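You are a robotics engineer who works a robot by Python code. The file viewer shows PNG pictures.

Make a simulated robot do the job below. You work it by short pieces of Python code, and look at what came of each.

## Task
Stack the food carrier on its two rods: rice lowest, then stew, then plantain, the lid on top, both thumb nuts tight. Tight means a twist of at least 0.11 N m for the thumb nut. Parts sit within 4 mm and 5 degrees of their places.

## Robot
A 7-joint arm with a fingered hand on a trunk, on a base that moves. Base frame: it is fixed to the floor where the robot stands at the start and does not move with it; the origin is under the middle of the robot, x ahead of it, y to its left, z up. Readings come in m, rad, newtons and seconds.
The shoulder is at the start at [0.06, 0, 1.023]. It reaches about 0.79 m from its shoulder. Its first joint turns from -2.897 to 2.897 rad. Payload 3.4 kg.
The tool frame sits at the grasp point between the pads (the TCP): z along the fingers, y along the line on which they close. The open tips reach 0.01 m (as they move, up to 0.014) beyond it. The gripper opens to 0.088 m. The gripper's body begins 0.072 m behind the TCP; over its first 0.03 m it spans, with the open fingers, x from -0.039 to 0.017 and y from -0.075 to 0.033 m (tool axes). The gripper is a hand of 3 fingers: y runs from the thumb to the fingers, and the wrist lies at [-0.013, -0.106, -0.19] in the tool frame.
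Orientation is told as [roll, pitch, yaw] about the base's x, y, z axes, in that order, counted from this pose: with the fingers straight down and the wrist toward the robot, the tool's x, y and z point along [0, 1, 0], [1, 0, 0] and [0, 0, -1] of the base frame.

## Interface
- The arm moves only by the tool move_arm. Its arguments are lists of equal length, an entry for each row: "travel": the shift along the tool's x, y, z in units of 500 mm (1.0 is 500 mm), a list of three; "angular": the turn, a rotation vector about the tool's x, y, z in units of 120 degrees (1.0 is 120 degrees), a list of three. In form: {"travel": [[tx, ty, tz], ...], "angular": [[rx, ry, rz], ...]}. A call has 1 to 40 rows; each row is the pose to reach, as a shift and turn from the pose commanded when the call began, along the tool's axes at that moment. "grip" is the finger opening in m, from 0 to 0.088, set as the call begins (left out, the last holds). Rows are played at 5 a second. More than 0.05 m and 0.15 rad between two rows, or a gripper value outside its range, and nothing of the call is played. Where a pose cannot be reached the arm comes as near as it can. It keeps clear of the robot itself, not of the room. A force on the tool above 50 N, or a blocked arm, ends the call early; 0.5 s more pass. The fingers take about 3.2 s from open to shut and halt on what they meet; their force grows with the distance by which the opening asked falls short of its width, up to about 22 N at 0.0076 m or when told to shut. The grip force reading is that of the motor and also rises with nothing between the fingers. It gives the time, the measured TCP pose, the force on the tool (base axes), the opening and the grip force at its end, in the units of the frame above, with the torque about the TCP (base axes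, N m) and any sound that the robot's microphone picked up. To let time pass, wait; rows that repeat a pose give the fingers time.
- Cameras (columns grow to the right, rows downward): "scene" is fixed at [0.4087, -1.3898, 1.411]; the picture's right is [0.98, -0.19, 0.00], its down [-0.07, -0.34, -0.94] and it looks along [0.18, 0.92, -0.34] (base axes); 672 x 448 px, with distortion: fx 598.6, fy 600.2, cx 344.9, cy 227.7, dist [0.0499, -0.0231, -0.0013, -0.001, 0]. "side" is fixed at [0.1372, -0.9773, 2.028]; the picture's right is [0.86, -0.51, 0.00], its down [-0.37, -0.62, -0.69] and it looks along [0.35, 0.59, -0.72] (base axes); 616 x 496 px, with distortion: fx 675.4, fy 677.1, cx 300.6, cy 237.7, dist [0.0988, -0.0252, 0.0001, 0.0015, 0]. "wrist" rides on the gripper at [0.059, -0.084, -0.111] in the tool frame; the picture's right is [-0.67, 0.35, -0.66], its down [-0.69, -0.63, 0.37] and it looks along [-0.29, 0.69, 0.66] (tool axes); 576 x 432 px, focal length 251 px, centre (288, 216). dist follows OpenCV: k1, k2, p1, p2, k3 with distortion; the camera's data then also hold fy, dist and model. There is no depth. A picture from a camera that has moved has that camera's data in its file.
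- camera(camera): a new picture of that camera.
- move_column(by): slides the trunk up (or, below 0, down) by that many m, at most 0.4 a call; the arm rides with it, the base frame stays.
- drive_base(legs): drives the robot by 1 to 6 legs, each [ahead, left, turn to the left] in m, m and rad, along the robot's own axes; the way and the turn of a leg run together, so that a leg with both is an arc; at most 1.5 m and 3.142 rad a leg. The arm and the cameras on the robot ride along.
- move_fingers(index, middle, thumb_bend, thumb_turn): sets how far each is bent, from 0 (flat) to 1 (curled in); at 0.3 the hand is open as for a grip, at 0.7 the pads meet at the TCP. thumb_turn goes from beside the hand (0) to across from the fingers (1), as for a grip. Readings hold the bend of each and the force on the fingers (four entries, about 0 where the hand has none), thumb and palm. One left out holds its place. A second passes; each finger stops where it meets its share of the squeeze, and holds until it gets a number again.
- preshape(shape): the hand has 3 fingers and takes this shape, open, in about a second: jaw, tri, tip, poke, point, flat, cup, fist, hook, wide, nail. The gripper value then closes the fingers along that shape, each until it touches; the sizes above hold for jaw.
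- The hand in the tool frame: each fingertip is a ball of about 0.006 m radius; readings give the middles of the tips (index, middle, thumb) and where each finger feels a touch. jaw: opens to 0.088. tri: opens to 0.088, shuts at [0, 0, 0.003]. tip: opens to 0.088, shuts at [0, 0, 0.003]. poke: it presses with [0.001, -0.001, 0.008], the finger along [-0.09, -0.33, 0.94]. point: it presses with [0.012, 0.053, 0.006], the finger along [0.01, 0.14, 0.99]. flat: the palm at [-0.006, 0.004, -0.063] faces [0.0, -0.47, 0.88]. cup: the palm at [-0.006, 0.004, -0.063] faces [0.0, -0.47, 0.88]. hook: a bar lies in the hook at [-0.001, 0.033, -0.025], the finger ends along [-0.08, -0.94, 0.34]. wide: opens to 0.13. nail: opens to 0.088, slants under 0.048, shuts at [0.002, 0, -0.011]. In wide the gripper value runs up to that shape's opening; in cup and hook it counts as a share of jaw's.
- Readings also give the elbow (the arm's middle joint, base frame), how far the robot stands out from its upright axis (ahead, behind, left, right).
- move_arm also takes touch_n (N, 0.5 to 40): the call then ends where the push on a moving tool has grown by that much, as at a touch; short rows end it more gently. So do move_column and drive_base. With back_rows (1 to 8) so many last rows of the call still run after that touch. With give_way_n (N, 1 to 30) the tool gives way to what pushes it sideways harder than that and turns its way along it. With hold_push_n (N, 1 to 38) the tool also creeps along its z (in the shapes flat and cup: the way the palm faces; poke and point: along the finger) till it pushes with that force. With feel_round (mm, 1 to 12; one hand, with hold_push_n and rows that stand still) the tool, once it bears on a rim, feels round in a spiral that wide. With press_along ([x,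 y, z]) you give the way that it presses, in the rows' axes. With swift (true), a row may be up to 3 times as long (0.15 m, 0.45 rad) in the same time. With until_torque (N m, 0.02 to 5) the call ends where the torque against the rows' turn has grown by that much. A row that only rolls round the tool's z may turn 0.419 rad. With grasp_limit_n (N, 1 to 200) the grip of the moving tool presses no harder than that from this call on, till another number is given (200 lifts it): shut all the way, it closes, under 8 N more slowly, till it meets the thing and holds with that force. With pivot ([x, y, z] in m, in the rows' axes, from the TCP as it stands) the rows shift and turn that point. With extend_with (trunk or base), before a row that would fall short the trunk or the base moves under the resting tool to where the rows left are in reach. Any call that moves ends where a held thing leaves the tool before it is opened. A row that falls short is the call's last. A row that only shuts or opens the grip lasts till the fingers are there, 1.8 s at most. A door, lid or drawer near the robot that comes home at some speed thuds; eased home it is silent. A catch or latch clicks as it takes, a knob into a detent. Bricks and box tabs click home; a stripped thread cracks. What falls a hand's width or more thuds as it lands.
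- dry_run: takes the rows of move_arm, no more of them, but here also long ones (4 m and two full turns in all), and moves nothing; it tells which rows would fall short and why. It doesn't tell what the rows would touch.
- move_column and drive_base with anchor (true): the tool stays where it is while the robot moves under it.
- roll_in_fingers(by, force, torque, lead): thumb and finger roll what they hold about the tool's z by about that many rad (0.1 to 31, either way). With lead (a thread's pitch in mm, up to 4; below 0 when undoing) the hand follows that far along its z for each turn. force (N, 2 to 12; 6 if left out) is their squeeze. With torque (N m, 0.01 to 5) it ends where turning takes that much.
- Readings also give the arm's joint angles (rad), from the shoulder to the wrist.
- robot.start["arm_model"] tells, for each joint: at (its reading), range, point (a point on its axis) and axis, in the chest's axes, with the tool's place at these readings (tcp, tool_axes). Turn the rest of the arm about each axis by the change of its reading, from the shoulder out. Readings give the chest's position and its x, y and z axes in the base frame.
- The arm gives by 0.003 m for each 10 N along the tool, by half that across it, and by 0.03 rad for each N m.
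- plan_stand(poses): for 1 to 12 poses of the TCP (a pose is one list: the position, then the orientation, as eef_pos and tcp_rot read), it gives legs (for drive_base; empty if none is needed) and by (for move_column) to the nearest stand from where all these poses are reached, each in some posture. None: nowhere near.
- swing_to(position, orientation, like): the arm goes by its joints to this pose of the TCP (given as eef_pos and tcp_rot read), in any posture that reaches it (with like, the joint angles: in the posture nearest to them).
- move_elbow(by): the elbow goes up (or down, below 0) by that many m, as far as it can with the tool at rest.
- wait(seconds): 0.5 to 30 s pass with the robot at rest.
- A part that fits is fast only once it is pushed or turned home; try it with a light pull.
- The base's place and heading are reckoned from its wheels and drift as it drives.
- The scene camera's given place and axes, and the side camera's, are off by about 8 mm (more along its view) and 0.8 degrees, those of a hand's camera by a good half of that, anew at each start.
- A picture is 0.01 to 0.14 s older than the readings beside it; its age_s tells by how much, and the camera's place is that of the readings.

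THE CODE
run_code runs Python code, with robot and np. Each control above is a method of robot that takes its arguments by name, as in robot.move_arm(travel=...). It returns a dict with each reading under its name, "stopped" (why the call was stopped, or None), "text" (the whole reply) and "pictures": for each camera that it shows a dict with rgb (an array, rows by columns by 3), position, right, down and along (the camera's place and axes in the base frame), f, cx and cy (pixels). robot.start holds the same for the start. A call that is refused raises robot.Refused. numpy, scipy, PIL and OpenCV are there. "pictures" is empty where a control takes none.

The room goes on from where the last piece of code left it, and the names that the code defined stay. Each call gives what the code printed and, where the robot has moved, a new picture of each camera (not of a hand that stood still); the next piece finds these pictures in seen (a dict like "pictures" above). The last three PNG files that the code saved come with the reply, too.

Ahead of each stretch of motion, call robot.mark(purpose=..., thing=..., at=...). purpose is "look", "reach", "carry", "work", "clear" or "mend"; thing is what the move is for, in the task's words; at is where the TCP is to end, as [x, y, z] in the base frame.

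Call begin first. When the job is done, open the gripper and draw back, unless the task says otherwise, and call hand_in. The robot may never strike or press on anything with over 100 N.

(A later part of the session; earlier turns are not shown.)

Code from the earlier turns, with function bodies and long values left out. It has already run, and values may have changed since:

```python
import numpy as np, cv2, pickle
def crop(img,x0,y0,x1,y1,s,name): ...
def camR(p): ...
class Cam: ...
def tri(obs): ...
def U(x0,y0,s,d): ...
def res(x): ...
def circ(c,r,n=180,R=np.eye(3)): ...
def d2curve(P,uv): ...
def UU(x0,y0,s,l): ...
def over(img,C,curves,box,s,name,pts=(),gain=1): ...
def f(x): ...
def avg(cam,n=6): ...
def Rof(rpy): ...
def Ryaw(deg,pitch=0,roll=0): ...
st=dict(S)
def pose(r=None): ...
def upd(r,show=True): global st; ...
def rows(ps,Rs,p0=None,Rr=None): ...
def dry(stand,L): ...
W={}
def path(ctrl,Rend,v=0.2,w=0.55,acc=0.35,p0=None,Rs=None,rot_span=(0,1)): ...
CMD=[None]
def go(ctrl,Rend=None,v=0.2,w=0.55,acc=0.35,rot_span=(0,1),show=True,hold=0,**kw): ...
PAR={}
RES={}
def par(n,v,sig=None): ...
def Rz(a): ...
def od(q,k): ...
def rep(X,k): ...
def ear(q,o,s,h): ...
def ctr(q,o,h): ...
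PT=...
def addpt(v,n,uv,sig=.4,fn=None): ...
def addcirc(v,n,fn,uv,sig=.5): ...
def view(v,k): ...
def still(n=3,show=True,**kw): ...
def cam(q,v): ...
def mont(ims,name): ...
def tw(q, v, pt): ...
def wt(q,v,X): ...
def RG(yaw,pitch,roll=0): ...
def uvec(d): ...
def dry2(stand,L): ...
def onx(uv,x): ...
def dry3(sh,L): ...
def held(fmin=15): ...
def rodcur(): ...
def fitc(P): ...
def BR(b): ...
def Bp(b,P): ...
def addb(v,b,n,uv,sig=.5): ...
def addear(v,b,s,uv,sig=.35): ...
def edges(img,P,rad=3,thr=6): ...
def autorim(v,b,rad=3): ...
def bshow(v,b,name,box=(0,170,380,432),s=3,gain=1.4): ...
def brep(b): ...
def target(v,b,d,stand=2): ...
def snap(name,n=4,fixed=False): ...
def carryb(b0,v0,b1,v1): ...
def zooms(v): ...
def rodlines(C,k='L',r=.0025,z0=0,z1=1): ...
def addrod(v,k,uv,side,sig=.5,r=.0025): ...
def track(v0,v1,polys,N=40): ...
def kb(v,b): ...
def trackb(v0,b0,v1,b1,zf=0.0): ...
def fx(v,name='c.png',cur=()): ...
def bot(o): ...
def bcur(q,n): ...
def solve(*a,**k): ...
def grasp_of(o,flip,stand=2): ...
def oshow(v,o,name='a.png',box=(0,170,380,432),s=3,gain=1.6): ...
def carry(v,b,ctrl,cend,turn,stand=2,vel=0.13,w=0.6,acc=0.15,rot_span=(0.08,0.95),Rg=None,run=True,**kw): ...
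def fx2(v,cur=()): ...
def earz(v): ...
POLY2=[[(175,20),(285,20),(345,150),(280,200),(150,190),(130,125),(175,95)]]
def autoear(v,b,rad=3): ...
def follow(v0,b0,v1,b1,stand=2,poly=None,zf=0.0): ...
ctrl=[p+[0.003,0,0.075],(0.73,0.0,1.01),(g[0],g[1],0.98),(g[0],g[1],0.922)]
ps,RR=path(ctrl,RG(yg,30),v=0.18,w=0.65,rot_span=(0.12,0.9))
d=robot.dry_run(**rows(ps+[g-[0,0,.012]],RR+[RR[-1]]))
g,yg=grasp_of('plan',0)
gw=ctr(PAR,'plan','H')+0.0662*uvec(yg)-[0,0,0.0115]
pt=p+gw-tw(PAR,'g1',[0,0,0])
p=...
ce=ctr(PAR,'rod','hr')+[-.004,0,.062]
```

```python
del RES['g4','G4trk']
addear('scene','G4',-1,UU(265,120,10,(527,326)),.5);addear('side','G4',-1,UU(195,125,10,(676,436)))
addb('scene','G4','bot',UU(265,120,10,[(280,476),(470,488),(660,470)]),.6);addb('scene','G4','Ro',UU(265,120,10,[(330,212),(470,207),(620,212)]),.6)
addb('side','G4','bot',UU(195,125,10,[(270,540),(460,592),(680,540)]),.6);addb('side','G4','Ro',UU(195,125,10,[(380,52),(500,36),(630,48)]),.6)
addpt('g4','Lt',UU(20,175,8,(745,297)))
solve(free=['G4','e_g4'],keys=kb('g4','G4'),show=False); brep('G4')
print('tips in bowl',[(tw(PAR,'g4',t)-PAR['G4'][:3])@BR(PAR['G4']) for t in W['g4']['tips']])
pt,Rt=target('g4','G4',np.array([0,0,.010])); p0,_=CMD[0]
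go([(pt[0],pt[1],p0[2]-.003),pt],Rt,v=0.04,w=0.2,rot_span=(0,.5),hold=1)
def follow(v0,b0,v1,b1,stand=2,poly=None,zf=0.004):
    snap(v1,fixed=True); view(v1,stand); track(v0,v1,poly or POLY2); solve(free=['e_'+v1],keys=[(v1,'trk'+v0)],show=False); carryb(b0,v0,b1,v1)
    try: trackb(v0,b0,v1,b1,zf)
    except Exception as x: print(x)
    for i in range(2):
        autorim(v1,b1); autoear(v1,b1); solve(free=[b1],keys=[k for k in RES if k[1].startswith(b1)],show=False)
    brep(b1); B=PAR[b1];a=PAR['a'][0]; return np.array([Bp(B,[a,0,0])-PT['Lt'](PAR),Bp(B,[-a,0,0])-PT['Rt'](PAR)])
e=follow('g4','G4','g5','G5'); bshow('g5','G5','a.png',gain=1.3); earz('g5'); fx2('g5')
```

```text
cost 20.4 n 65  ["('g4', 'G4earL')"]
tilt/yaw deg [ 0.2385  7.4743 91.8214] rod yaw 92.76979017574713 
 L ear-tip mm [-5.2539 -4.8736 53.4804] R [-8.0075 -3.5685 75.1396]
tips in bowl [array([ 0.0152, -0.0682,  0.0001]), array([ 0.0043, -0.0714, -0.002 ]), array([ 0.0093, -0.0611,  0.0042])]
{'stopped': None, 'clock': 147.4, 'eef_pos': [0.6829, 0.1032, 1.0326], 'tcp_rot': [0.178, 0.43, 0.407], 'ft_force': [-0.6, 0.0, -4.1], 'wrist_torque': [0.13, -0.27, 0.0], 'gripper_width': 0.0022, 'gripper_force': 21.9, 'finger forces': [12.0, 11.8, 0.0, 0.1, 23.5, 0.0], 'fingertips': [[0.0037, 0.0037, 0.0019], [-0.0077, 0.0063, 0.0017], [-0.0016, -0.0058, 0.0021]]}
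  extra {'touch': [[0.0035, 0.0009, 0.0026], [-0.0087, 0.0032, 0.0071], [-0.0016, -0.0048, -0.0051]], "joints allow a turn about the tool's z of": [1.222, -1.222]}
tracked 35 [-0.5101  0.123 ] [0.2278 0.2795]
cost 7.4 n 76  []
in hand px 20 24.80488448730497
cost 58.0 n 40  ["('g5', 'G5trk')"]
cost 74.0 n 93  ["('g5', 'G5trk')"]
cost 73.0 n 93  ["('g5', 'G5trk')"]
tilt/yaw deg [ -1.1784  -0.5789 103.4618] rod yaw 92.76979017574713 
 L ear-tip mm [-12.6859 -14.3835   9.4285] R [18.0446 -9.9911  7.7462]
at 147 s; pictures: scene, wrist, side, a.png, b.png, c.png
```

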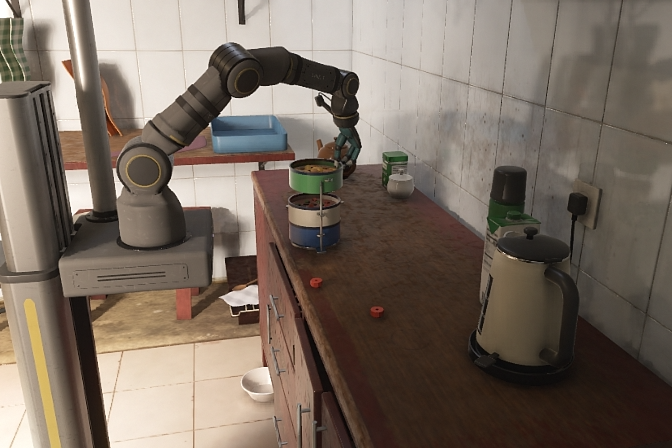

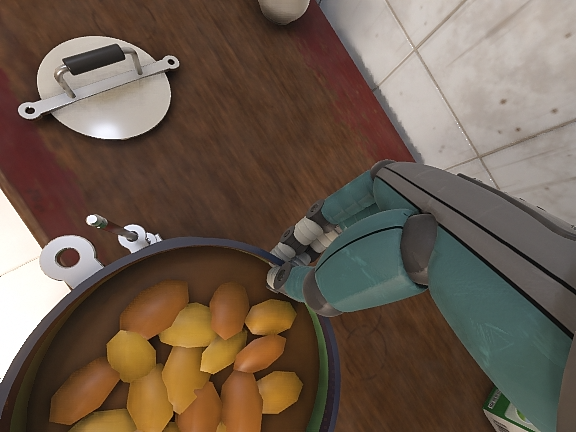

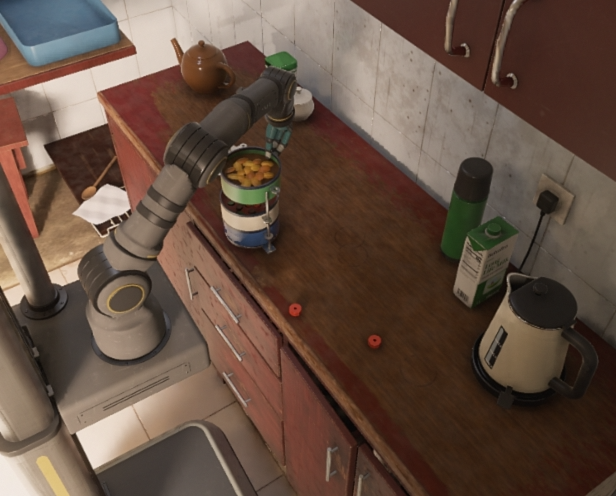

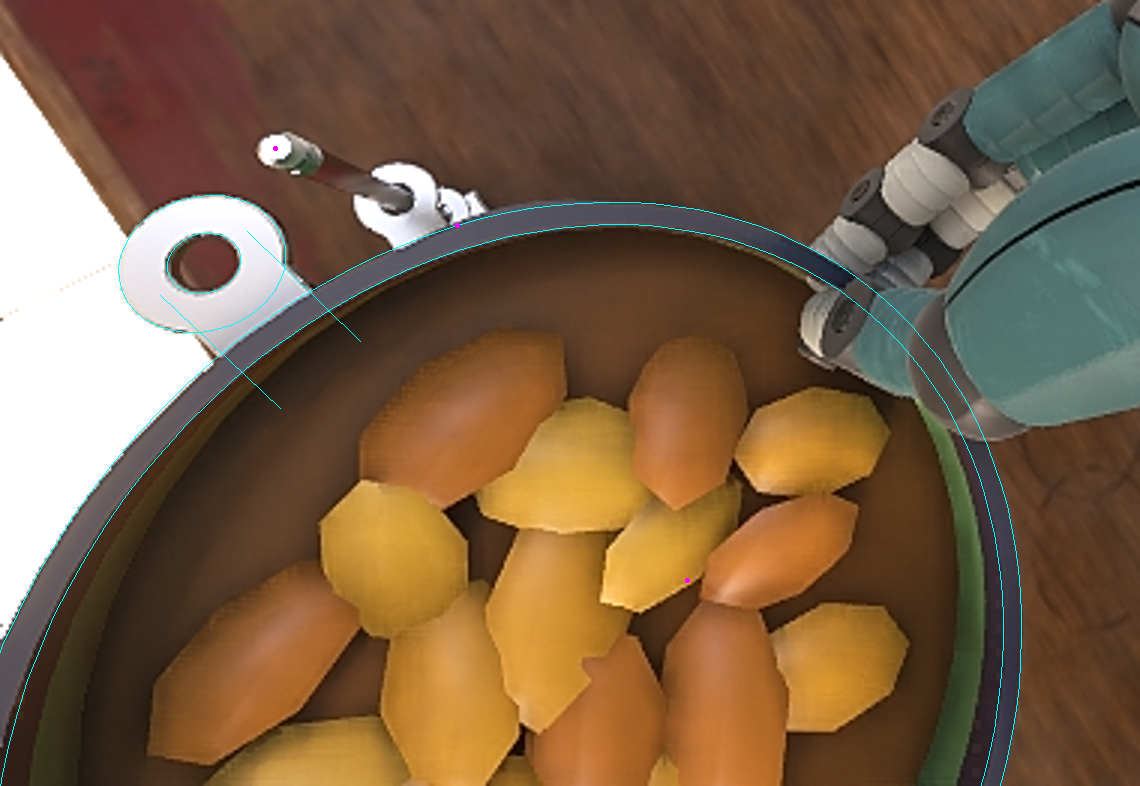

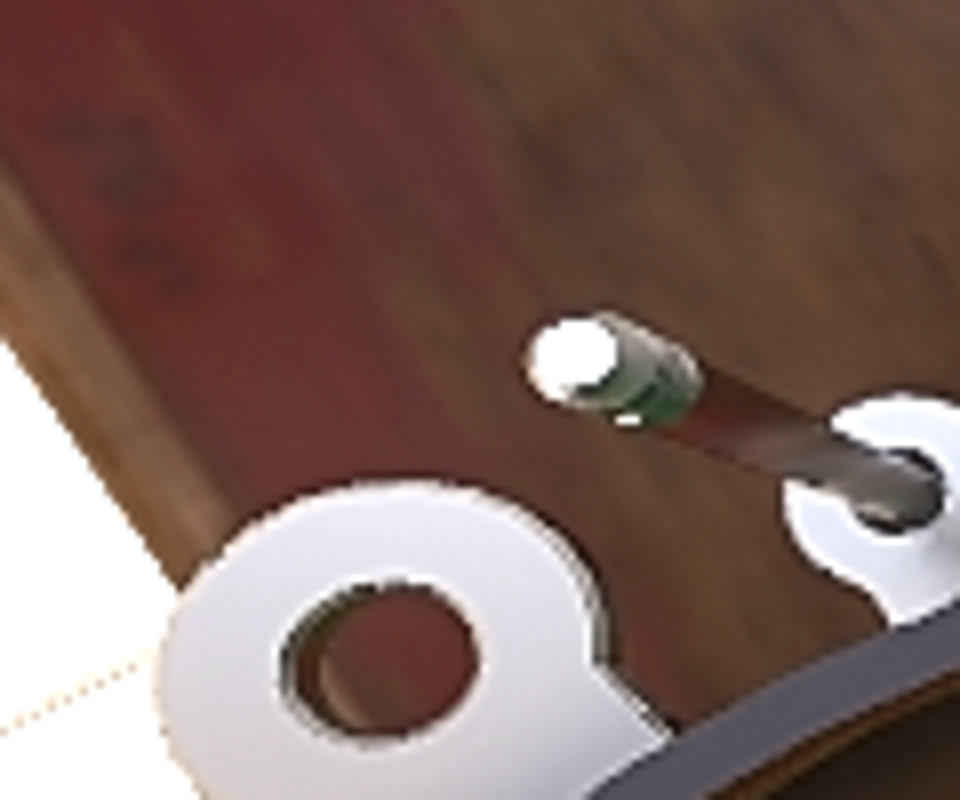

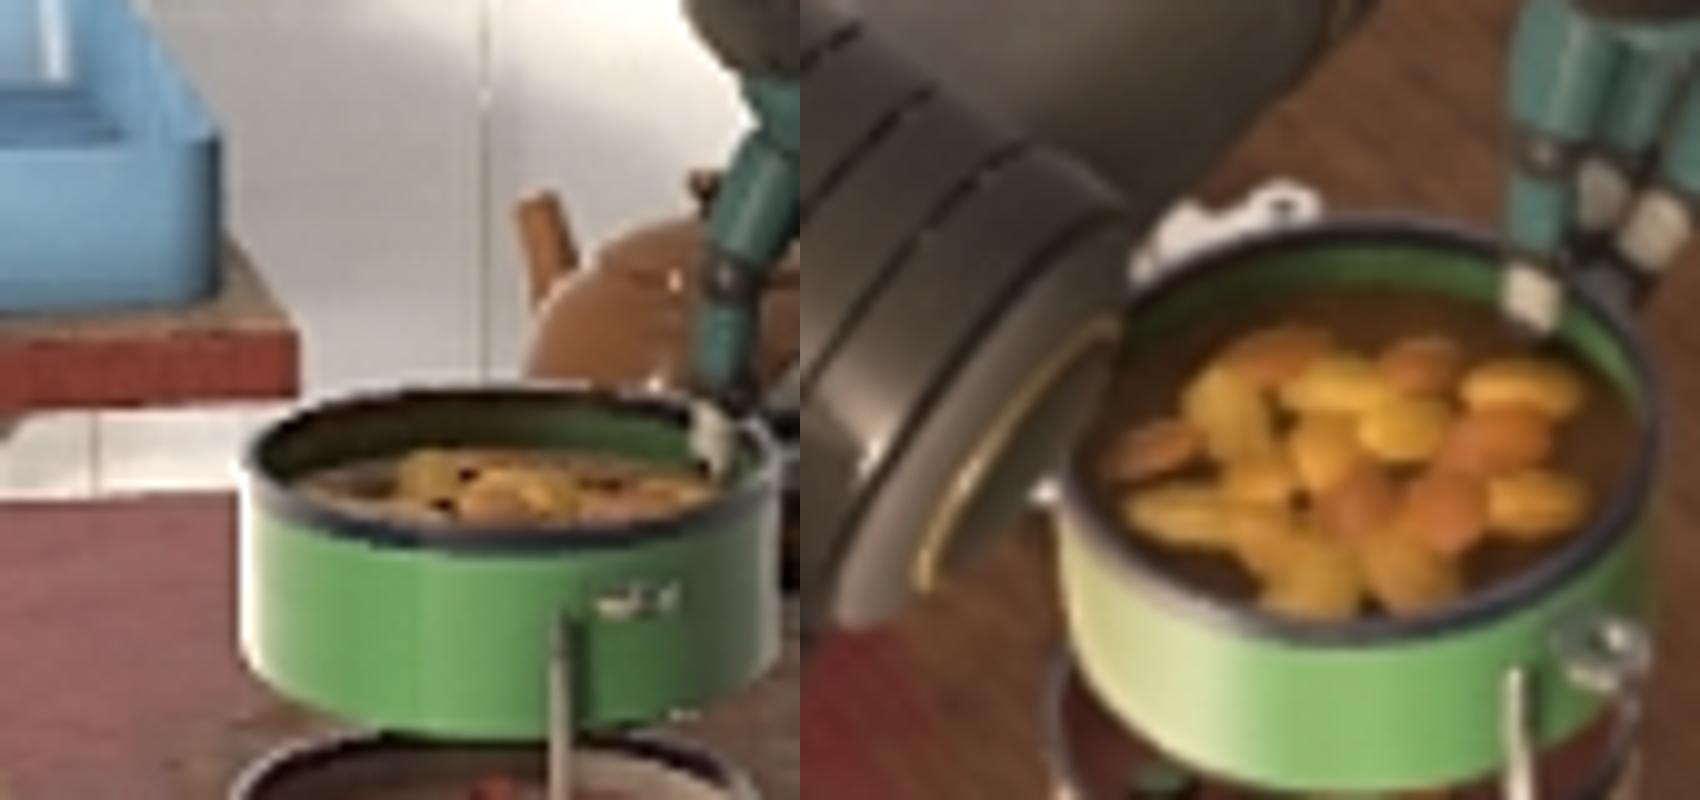

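```python
del RES['g5','G5trk']
addear('scene','G5',-1,UU(265,120,10,(640,600)),.5);addear('side','G5',-1,UU(195,125,10,(803,652)))
addb('scene','G5','bot',UU(265,120,10,[(320,710),(500,743),(700,713)]),.6);addb('scene','G5','Ro',UU(265,120,10,[(320,405),(500,383),(640,393)]),.6)
addpt('g5','Lt',UU(20,175,8,(577,355)))
solve(free=['G5','e_g5'],keys=kb('g5','G5'),show=False); brep('G5')
print('tips in bowl',[(tw(PAR,'g5',t)-PAR['G5'][:3])@BR(PAR['G5']) for t in W['g5']['tips']])
POLY3=[[(200,40),(240,45),(300,55),(345,150),(280,200),(150,200),(110,170),(190,140)]]
pt,Rt=target('g5','G5',np.array([0,0,.008]))
go([pt],Rt,v=0.015,w=0.2,hold=1)
e=follow('g5','G5','g6','G6',poly=POLY3)
del RES['g6','G6trk']; solve(free=['G6'],keys=kb('g6','G6'),show=False); brep('G6')
bshow('g6','G6','a.png',gain=1.3); over(W['g6']['rgb'],None,[],(20,190,140,290),8,'b.png',gain=1.1); fx2('g6')
```

```text
cost 11.0 n 141  []
tilt/yaw deg [ -0.3702  -0.9367 103.1804] rod yaw 92.76979017574713 
 L ear-tip mm [-12.5396 -14.671   10.4081] R [ 17.384  -10.4556   7.6861]
tips in bowl [array([ 0.0161, -0.0685,  0.0008]), array([ 0.0053, -0.0721, -0.0018]), array([ 0.0094, -0.0605,  0.0038])]
{'stopped': None, 'clock': 149.6, 'eef_pos': [0.6839, 0.1042, 1.0326], 'tcp_rot': [0.156, 0.44, 0.215], 'ft_force': [-1.1, -0.1, -4.8], 'wrist_torque': [0.05, -0.3, -0.01], 'gripper_width': 0.0014, 'gripper_force': 21.7, 'finger forces': [13.6, 9.3, 0.0, 0.1, 22.6, 0.1], 'fingertips': [[0.0037, 0.0037, 0.0019], [-0.0097, 0.005, 0.0012], [-0.0004, -0.0063, 0.0021]]}
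  extra {'touch': [[0.0038, 0.0016, 0.0027], [-0.0092, 0.0021, 0.0071], [0.0002, -0.0058, -0.0061]], "joints allow a turn about the tool's z of": [1.047, -1.571]}
tracked 35 [0.1106 0.271 ] [0.2081 0.1673]
cost 2.5 n 76  []
in hand px 19 16.044066050876992
cost 53.4 n 38  ["('g6', 'G6trk')"]
cost 70.2 n 89  ["('g6', 'G6trk')"]
cost 69.7 n 89  ["('g6', 'G6trk')"]
tilt/yaw deg [-0.3427  5.4235 84.8268] rod yaw 92.76979017574713 
 L ear-tip mm [10.7615  8.2089  0.4851] R [-12.2774   9.4392  16.2223]
cost 3.8 n 121  []
tilt/yaw deg [-1.6981  6.0908 85.1214] rod yaw 92.76979017574713 
 L ear-tip mm [10.3983  8.6959 -0.8861] R [-11.9892  10.0634  16.7781]
at 150 s; pictures: scene, wrist, side, a.png, b.png, c.png
```

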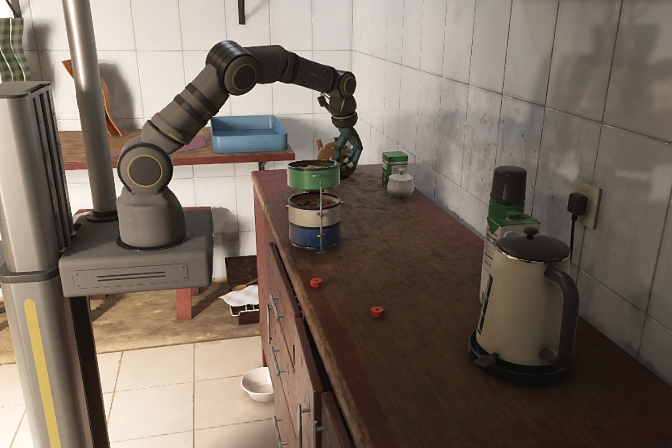

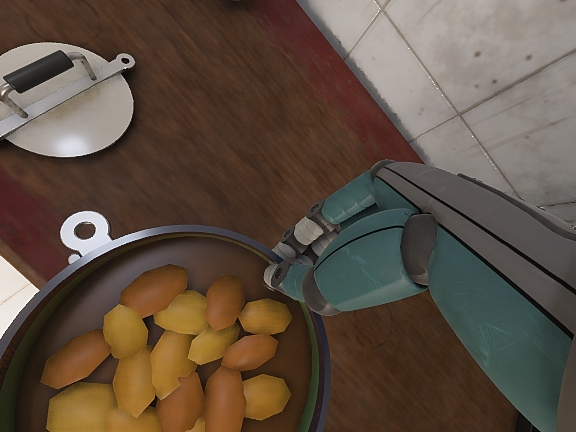

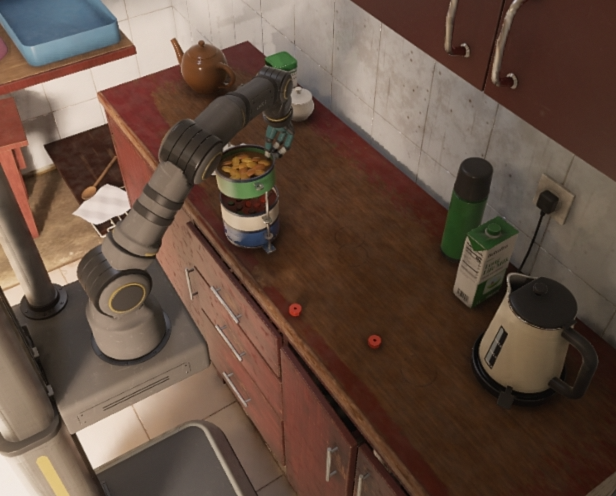

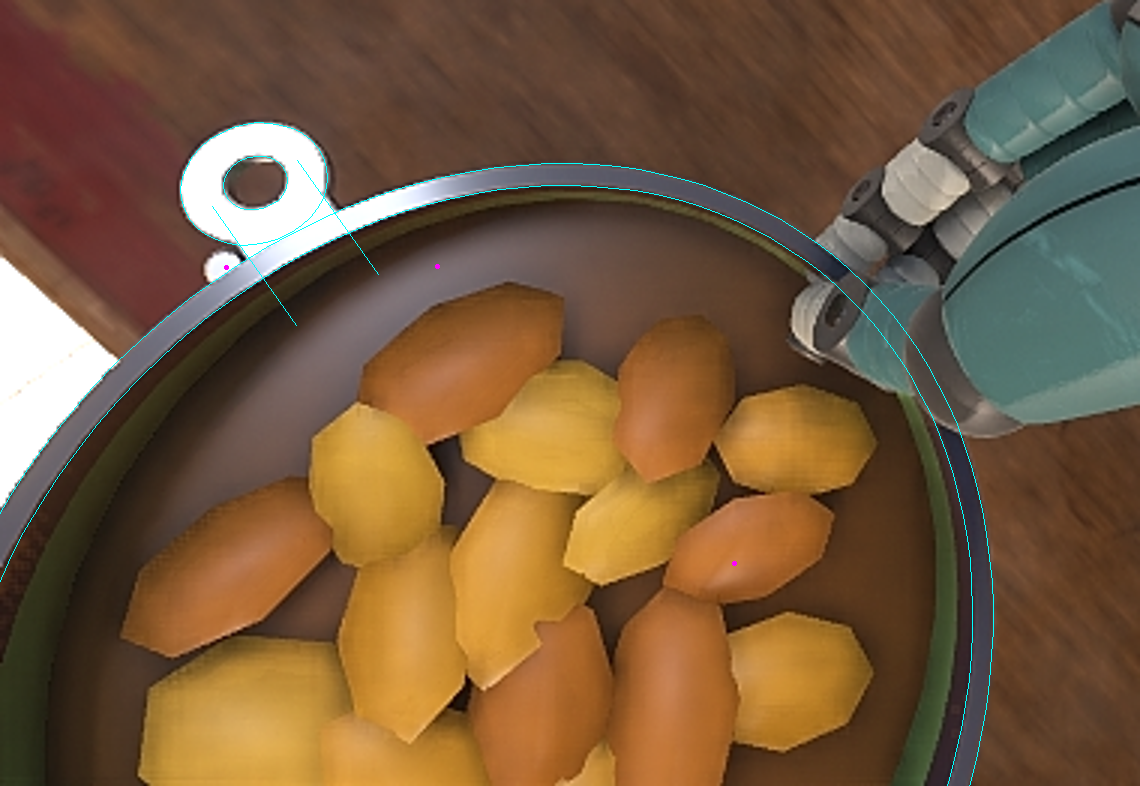

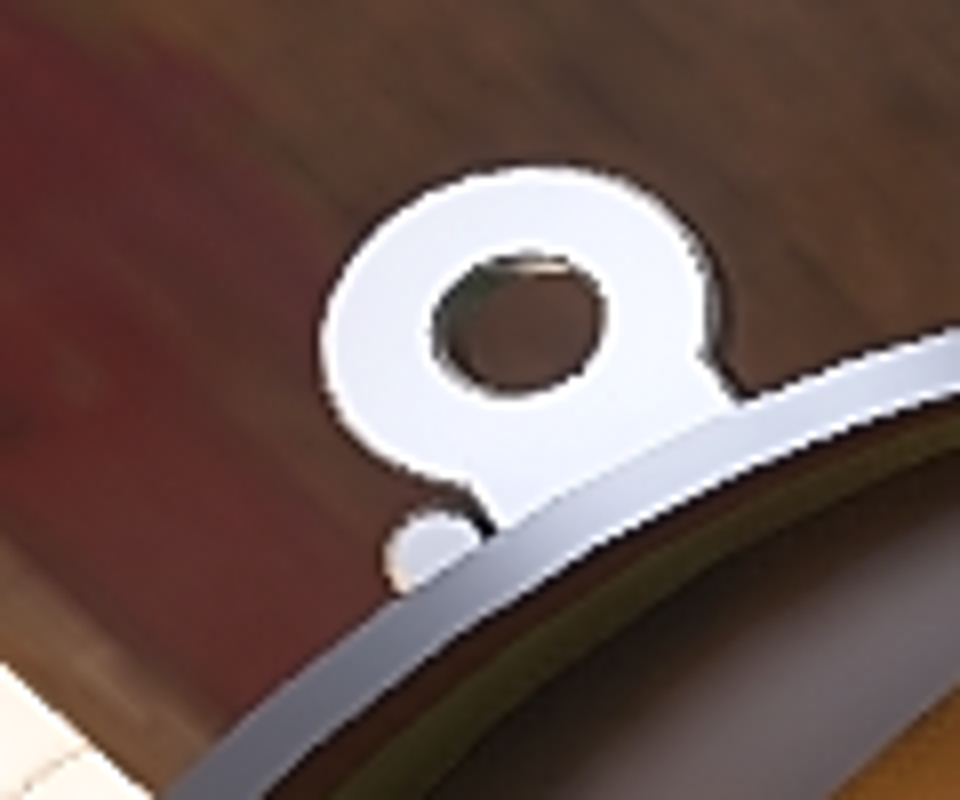

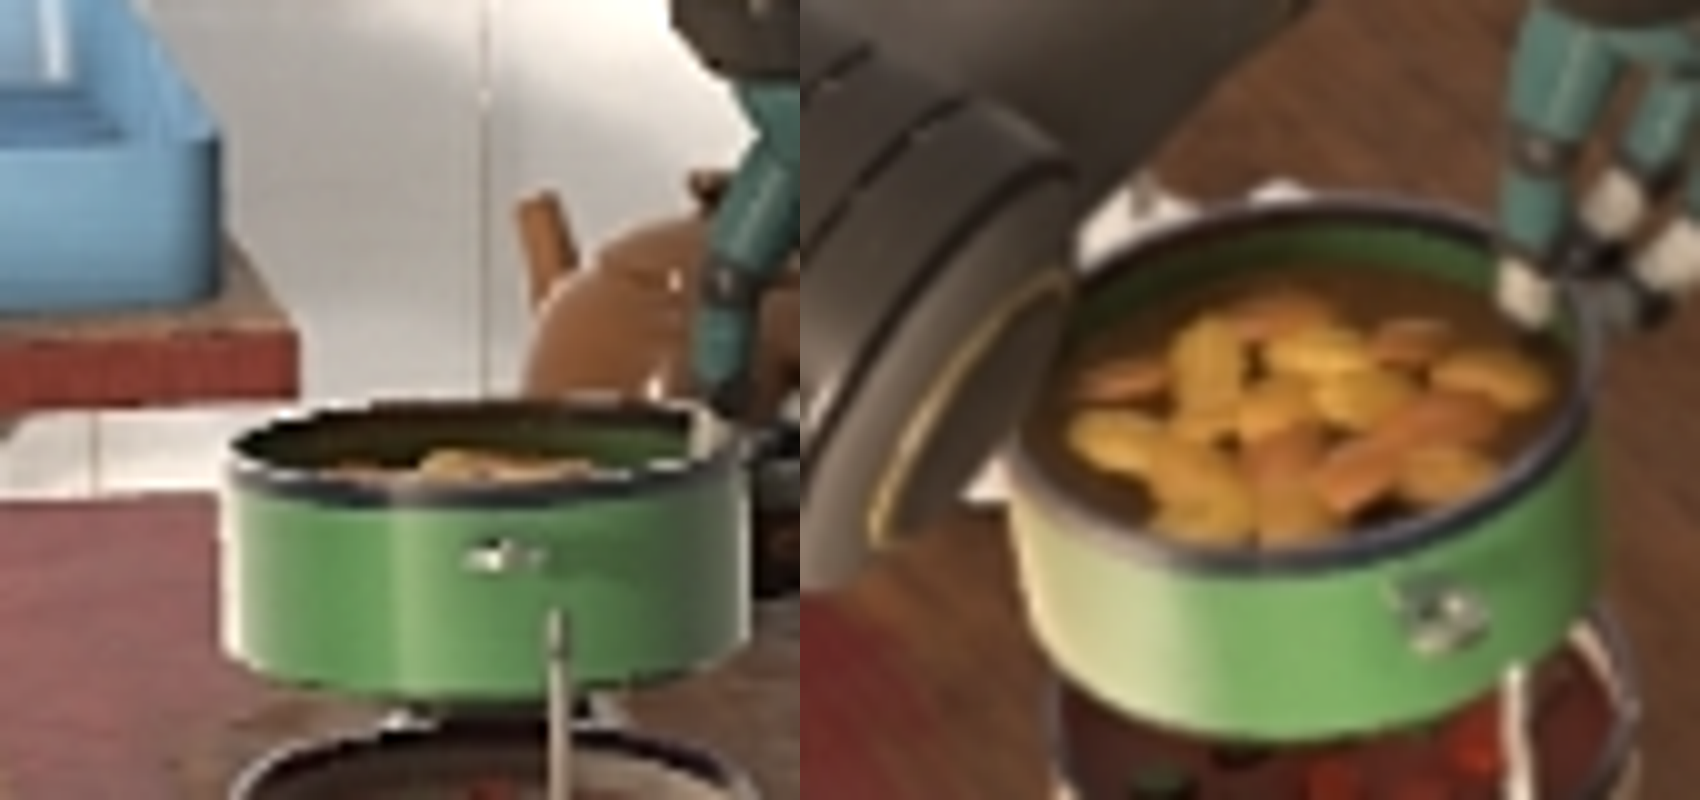

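```python
addear('scene','G6',-1,UU(265,120,10,(504,555)),.5);addear('side','G6',-1,UU(195,125,10,(643,617)))
addb('scene','G6','bot',UU(265,120,10,[(300,695),(480,711),(680,680)]),.6);addb('scene','G6','Ro',UU(265,120,10,[(320,412),(480,399),(620,398)]),.6)
addpt('g6','Lt',UU(20,190,8,(438,552)))
solve(free=['G6','e_g6'],keys=kb('g6','G6'),show=False); brep('G6')
def tipsb(v,b): print('tips in bowl',[(tw(PAR,v,t)-PAR[b][:3])@BR(PAR[b]) for t in W[v]['tips']])
tipsb('g6','G6')
def follow(v0,b0,v1,b1,stand=2,poly=None,zf=0.004):
    snap(v1,fixed=True); view(v1,stand); track(v0,v1,poly or POLY3); solve(free=['e_'+v1],keys=[(v1,'trk'+v0)],show=False); carryb(b0,v0,b1,v1); B0=PAR[b1].copy()
    try: trackb(v0,b0,v1,b1,zf)
    except Exception as x: print(x)
    for i in range(2):
        autorim(v1,b1); autoear(v1,b1); solve(free=[b1],keys=[k for k in RES if k[1].startswith(b1)],show=False)
        if abs(PAR[b1][5]-B0[5])>.03: RES.pop((v1,b1+'trk'),None)
    brep(b1); B=PAR[b1];a=PAR['a'][0]; return np.array([Bp(B,[a,0,0])-PT['Lt'](PAR),Bp(B,[-a,0,0])-PT['Rt'](PAR)])
pt,Rt=target('g6','G6',np.array([0,0,.008])); p0,_=CMD[0]
go([p0+[0,0,.014],pt],Rt,v=0.015,w=0.25,rot_span=(0.3,0.9))
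e=follow('g6','G6','g7','G7'); tipsb('g7','G7')
def gshow(v,b): bshow(v,b,'a.png',gain=1.3); over(W[v]['rgb'],None,[],(20,190,140,290),8,'b.png',gain=1.1); fx2(v)
gshow('g7','G7')
```

```text
cost 11.2 n 139  ["('scene', 'G6bot')"]
tilt/yaw deg [-2.1372  5.727  85.0669] rod yaw 92.76979017574713 
 L ear-tip mm [10.5052  8.5687 -1.0201] R [-12.0965   9.8455  15.5913]
tips in bowl [array([ 0.0161, -0.068 ,  0.0004]), array([ 0.0038, -0.0724, -0.0029]), array([ 0.0091, -0.0603,  0.0035])]
{'stopped': None, 'clock': 151.6, 'eef_pos': [0.6843, 0.1035, 1.0299], 'tcp_rot': [0.279, 0.44, 0.399], 'ft_force': [-0.5, 0.6, -4.7], 'wrist_torque': [0.09, -0.29, -0.01], 'gripper_width': 0.0014, 'gripper_force': 21.7, 'finger forces': [12.5, 10.4, 0.1, 0.1, 22.8, 0.0], 'fingertips': [[0.0037, 0.0037, 0.0019], [-0.0097, 0.005, 0.0012], [-0.0004, -0.0063, 0.0021]]}
  extra {'touch': [[0.0038, 0.0025, 0.0026], [-0.0105, 0.0019, 0.0069], [0.0, -0.0046, -0.0052]], "joints allow a turn about the tool's z of": [1.222, -1.222]}
tracked 36 [-1.0147  0.0502] [0.1462 0.2555]
cost 6.7 n 78  ["('g7', 'trkg6')"]
in hand px 27 4.295122665371251
cost 5.9 n 54  []
cost 9.5 n 104  []
cost 2.4 n 50  []
tilt/yaw deg [ 0.3682 -1.0396 94.5135] rod yaw 92.76979017574713 
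 L ear-tip mm [-2.1205 -2.9681  8.6876] R [ 2.9246 -2.6197  5.6667]
tips in bowl [array([ 0.0162, -0.0681,  0.0006]), array([ 0.0037, -0.0722, -0.0024]), array([ 0.0095, -0.0602,  0.0038])]
at 152 s; pictures: scene, wrist, side, a.png, b.png, c.png
```

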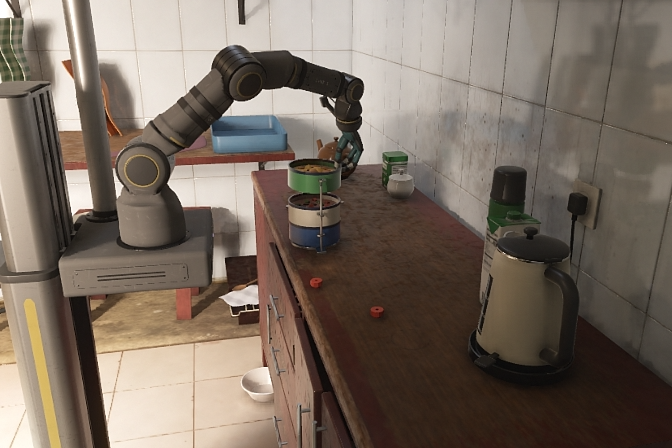

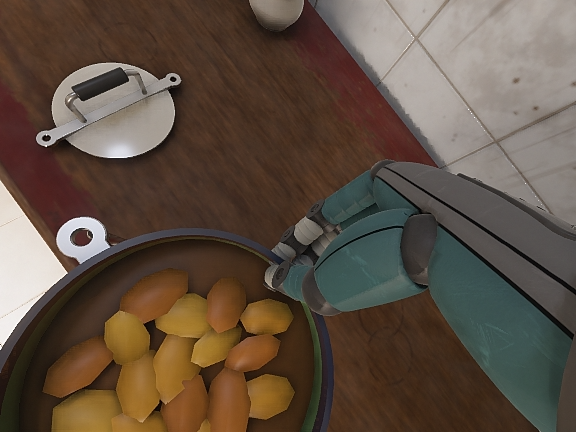

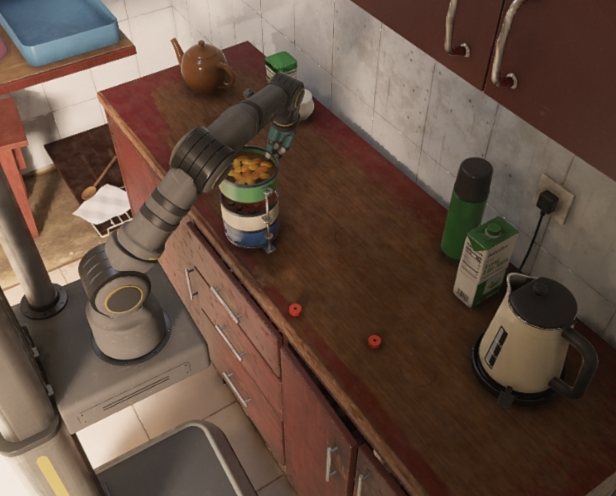

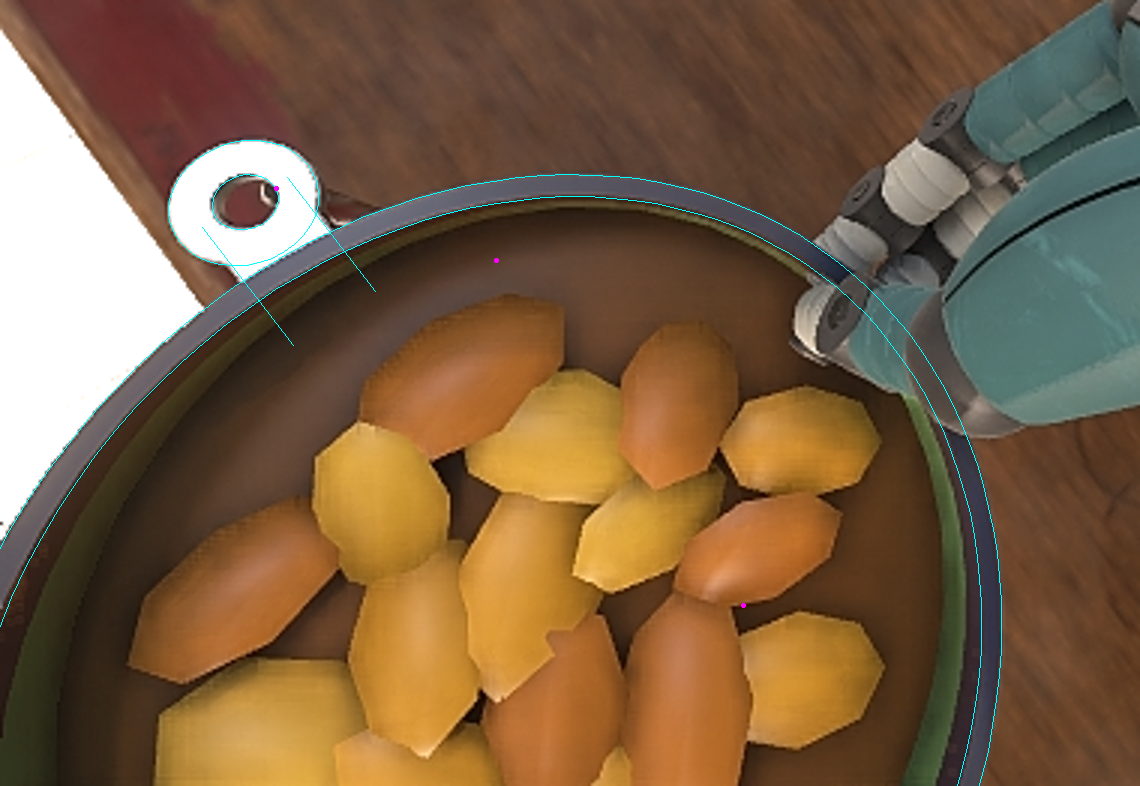

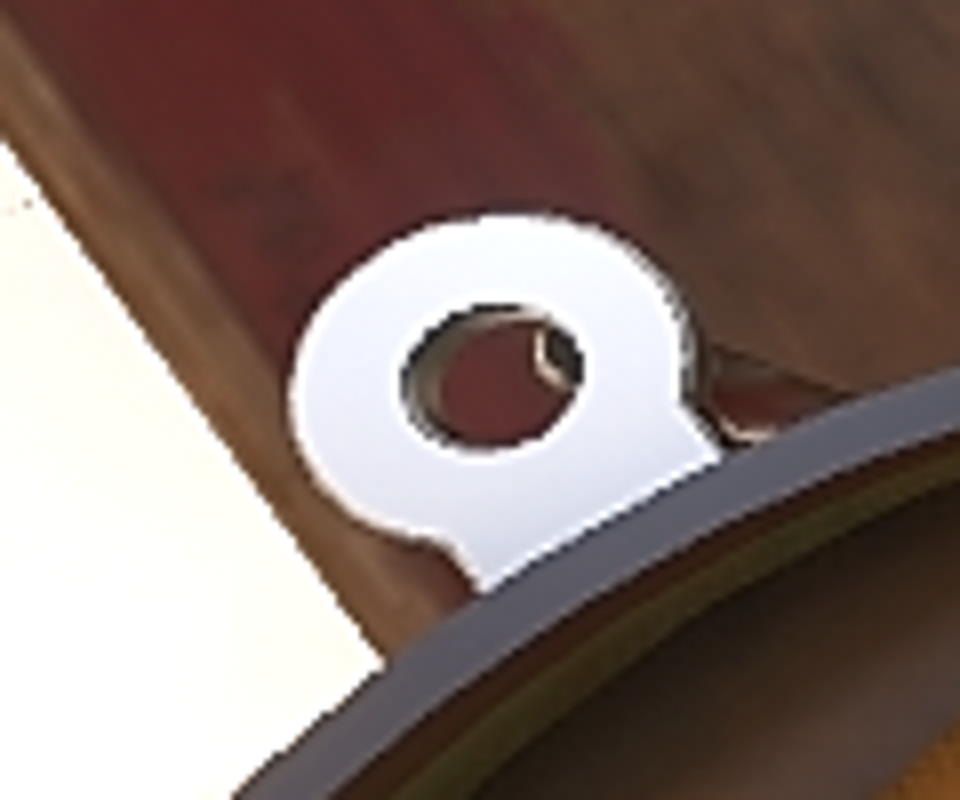

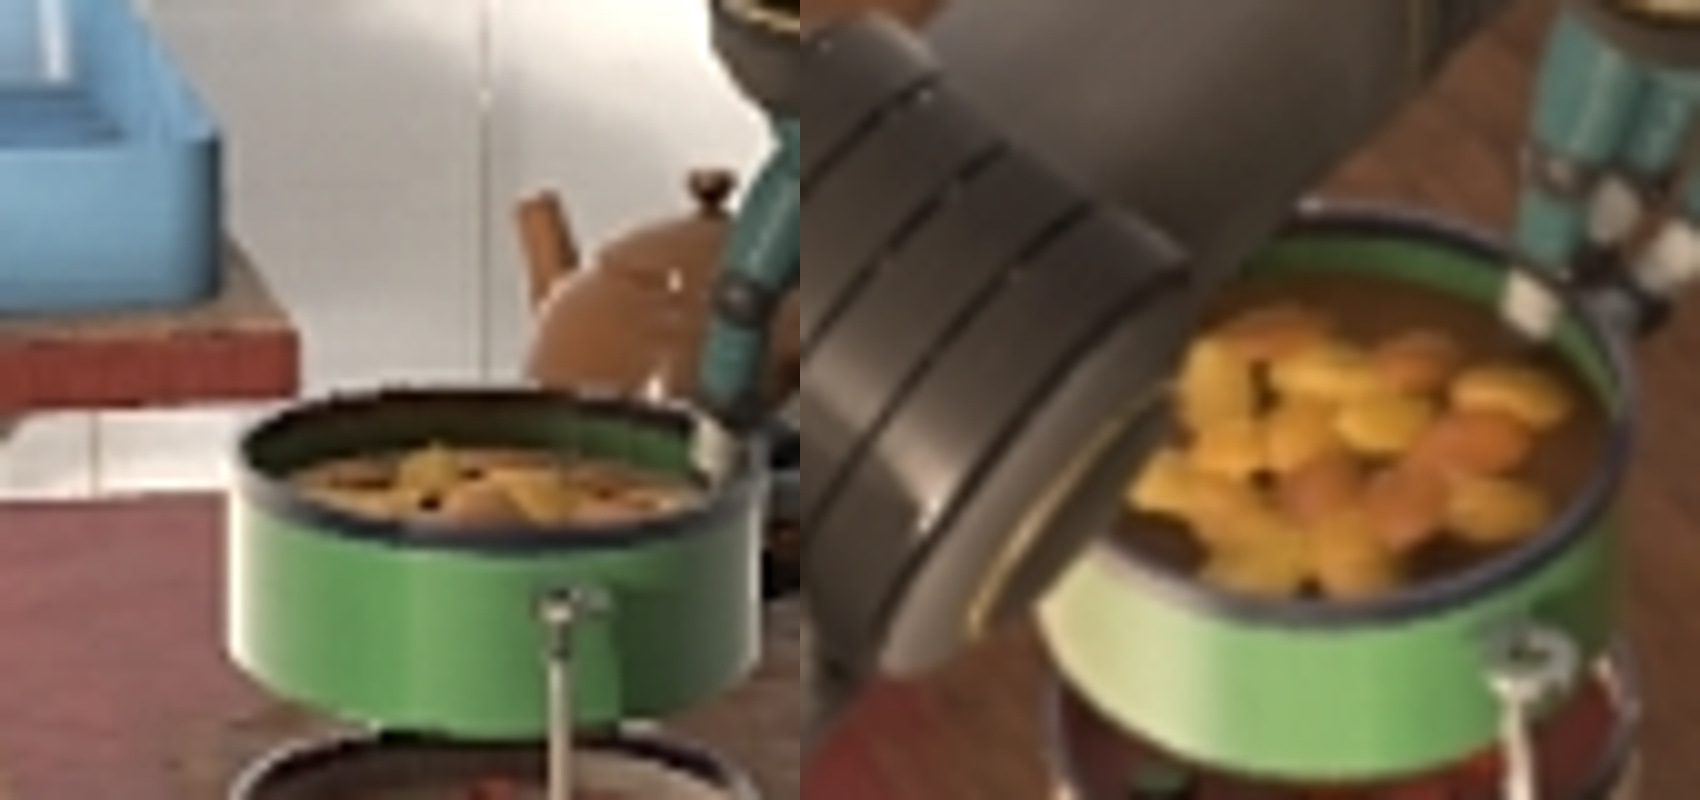

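```python
def target_flat(v,b,d,stand=2,gain=1.0):
    B=PAR[b]; dR=Rz(gain*(PAR['rod'][2]+np.pi*round((B[5]-PAR['rod'][2])/np.pi)-B[5])); cg=B[:3]+gain*(ctr(PAR,'rod','hr')+d-B[:3])
    t=tw(PAR,v,[0,0,0]); t2=cg+dR@(t-B[:3]); Ro,_=od(PAR,stand); p0,Rs=W[v]['cmd']; return p0+Ro.T@(t2-t),dR@Rs
pt,Rt=target_flat('g7','G7',np.array([0,0,.0068]),gain=.92)
go([pt],Rt,v=0.015,w=0.15,hold=1)
e=follow('g7','G7','g8','G8'); last=('g8','G8')
if np.linalg.norm(e[:,:2],axis=1).max()<0.0018:
    p,R=CMD[0]; m=e.mean(0)*.7
    go([p+[-m[0],-m[1],-0.002],p+[-m[0],-m[1],-0.015]],v=0.015,touch_n=3,show='all')
    e=follow('g8','G8','g9','G9'); last=('g9','G9')
gshow(*last)
```

```text
{'stopped': None, 'clock': 152.6, 'eef_pos': [0.6845, 0.106, 1.0306], 'tcp_rot': [0.275, 0.445, 0.37], 'ft_force': [0.3, 0.2, -4.6], 'wrist_torque': [0.04, -0.3, 0.02], 'gripper_width': 0.0014, 'gripper_force': 22.0, 'finger forces': [12.6, 10.8, 0.1, 0.0, 23.0, 0.0], 'fingertips': [[0.0037, 0.0037, 0.0019], [-0.0097, 0.005, 0.0012], [-0.001, -0.0061, 0.0023]]}
  extra {'touch': [[0.0034, 0.0015, 0.003], [-0.01, 0.0034, 0.0065], [-0.0004, -0.0043, -0.0058]], "joints allow a turn about the tool's z of": [1.047, -1.396]}
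tracked 40 [-0.0677  0.7251] [0.1604 0.1512]
cost 2.3 n 86  []
in hand px 32 0.3540399374689547
cost 2.4 n 64  []
cost 4.2 n 114  []
cost 5.0 n 114  []
tilt/yaw deg [ 0.4849 -0.8254 92.902 ] rod yaw 92.76979017574713 
 L ear-tip mm [0.0913 1.1442 9.1174] R [0.4641 1.1799 6.7189]
clock: 154.5
eef_pos: [0.6844, 0.104, 1.0155]
tcp_rot: [0.275, 0.445, 0.368]
ft_force: [0.8, 0.6, -4.5]
wrist_torque: [0.06, -0.27, -0.04]
gripper_width: 0.0018
gripper_force: 22.0
shape: jaw
bend: [0.71, 0.7, 0.69, 1.0]
finger forces: [13.5, 9.9, 0.0, 0.0, 23.2, 0.1]
fingertips: [[0.0037, 0.0037, 0.0019], [-0.0097, 0.005, 0.0012], [-0.001, -0.0061, 0.0023]]
touch: [[0.0046, 0.0025, 0.0029], [-0.0106, 0.0026, 0.0063], [-0.0016, -0.005, -0.0052]]
joint angles: [0.04, 0.742, 0.672, 1.297, -0.274, 0.995, 0.337]
elbow: [0.4358, -0.1347, 1.2868]
joints allow a turn about the tool's z of: [1.222, -1.396]
trunk travel left (down, up): [-0.588, 0.002]
robot x, y, heading: [0.1811, -0.1484, -0.002]
stands out: [0.574, 0.26, 0.278, 0.272]
chest position: [0.1809, -0.1459, 1.1149]
chest axes: [[1.0, -0.0011, -0.0003], [0.0011, 1.0, -0.001], [0.0003, 0.001, 1.0]]
tracked 40 [-0.1804  0.7893] [0.144  0.1915]
cost 2.1 n 86  []
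in hand px 30 1.0177202287277318
cost 2.7 n 60  []
cost 4.4 n 110  []
cost 4.4 n 110  []
tilt/yaw deg [ 0.283  -1.0964 93.0259] rod yaw 92.76979017574713 
 L ear-tip mm [-0.1284 -1.1101 -5.7621] R [ 0.6055 -1.0424 -8.9481]
at 155 s; pictures: scene, wrist, side, a.png, b.png, c.png
```

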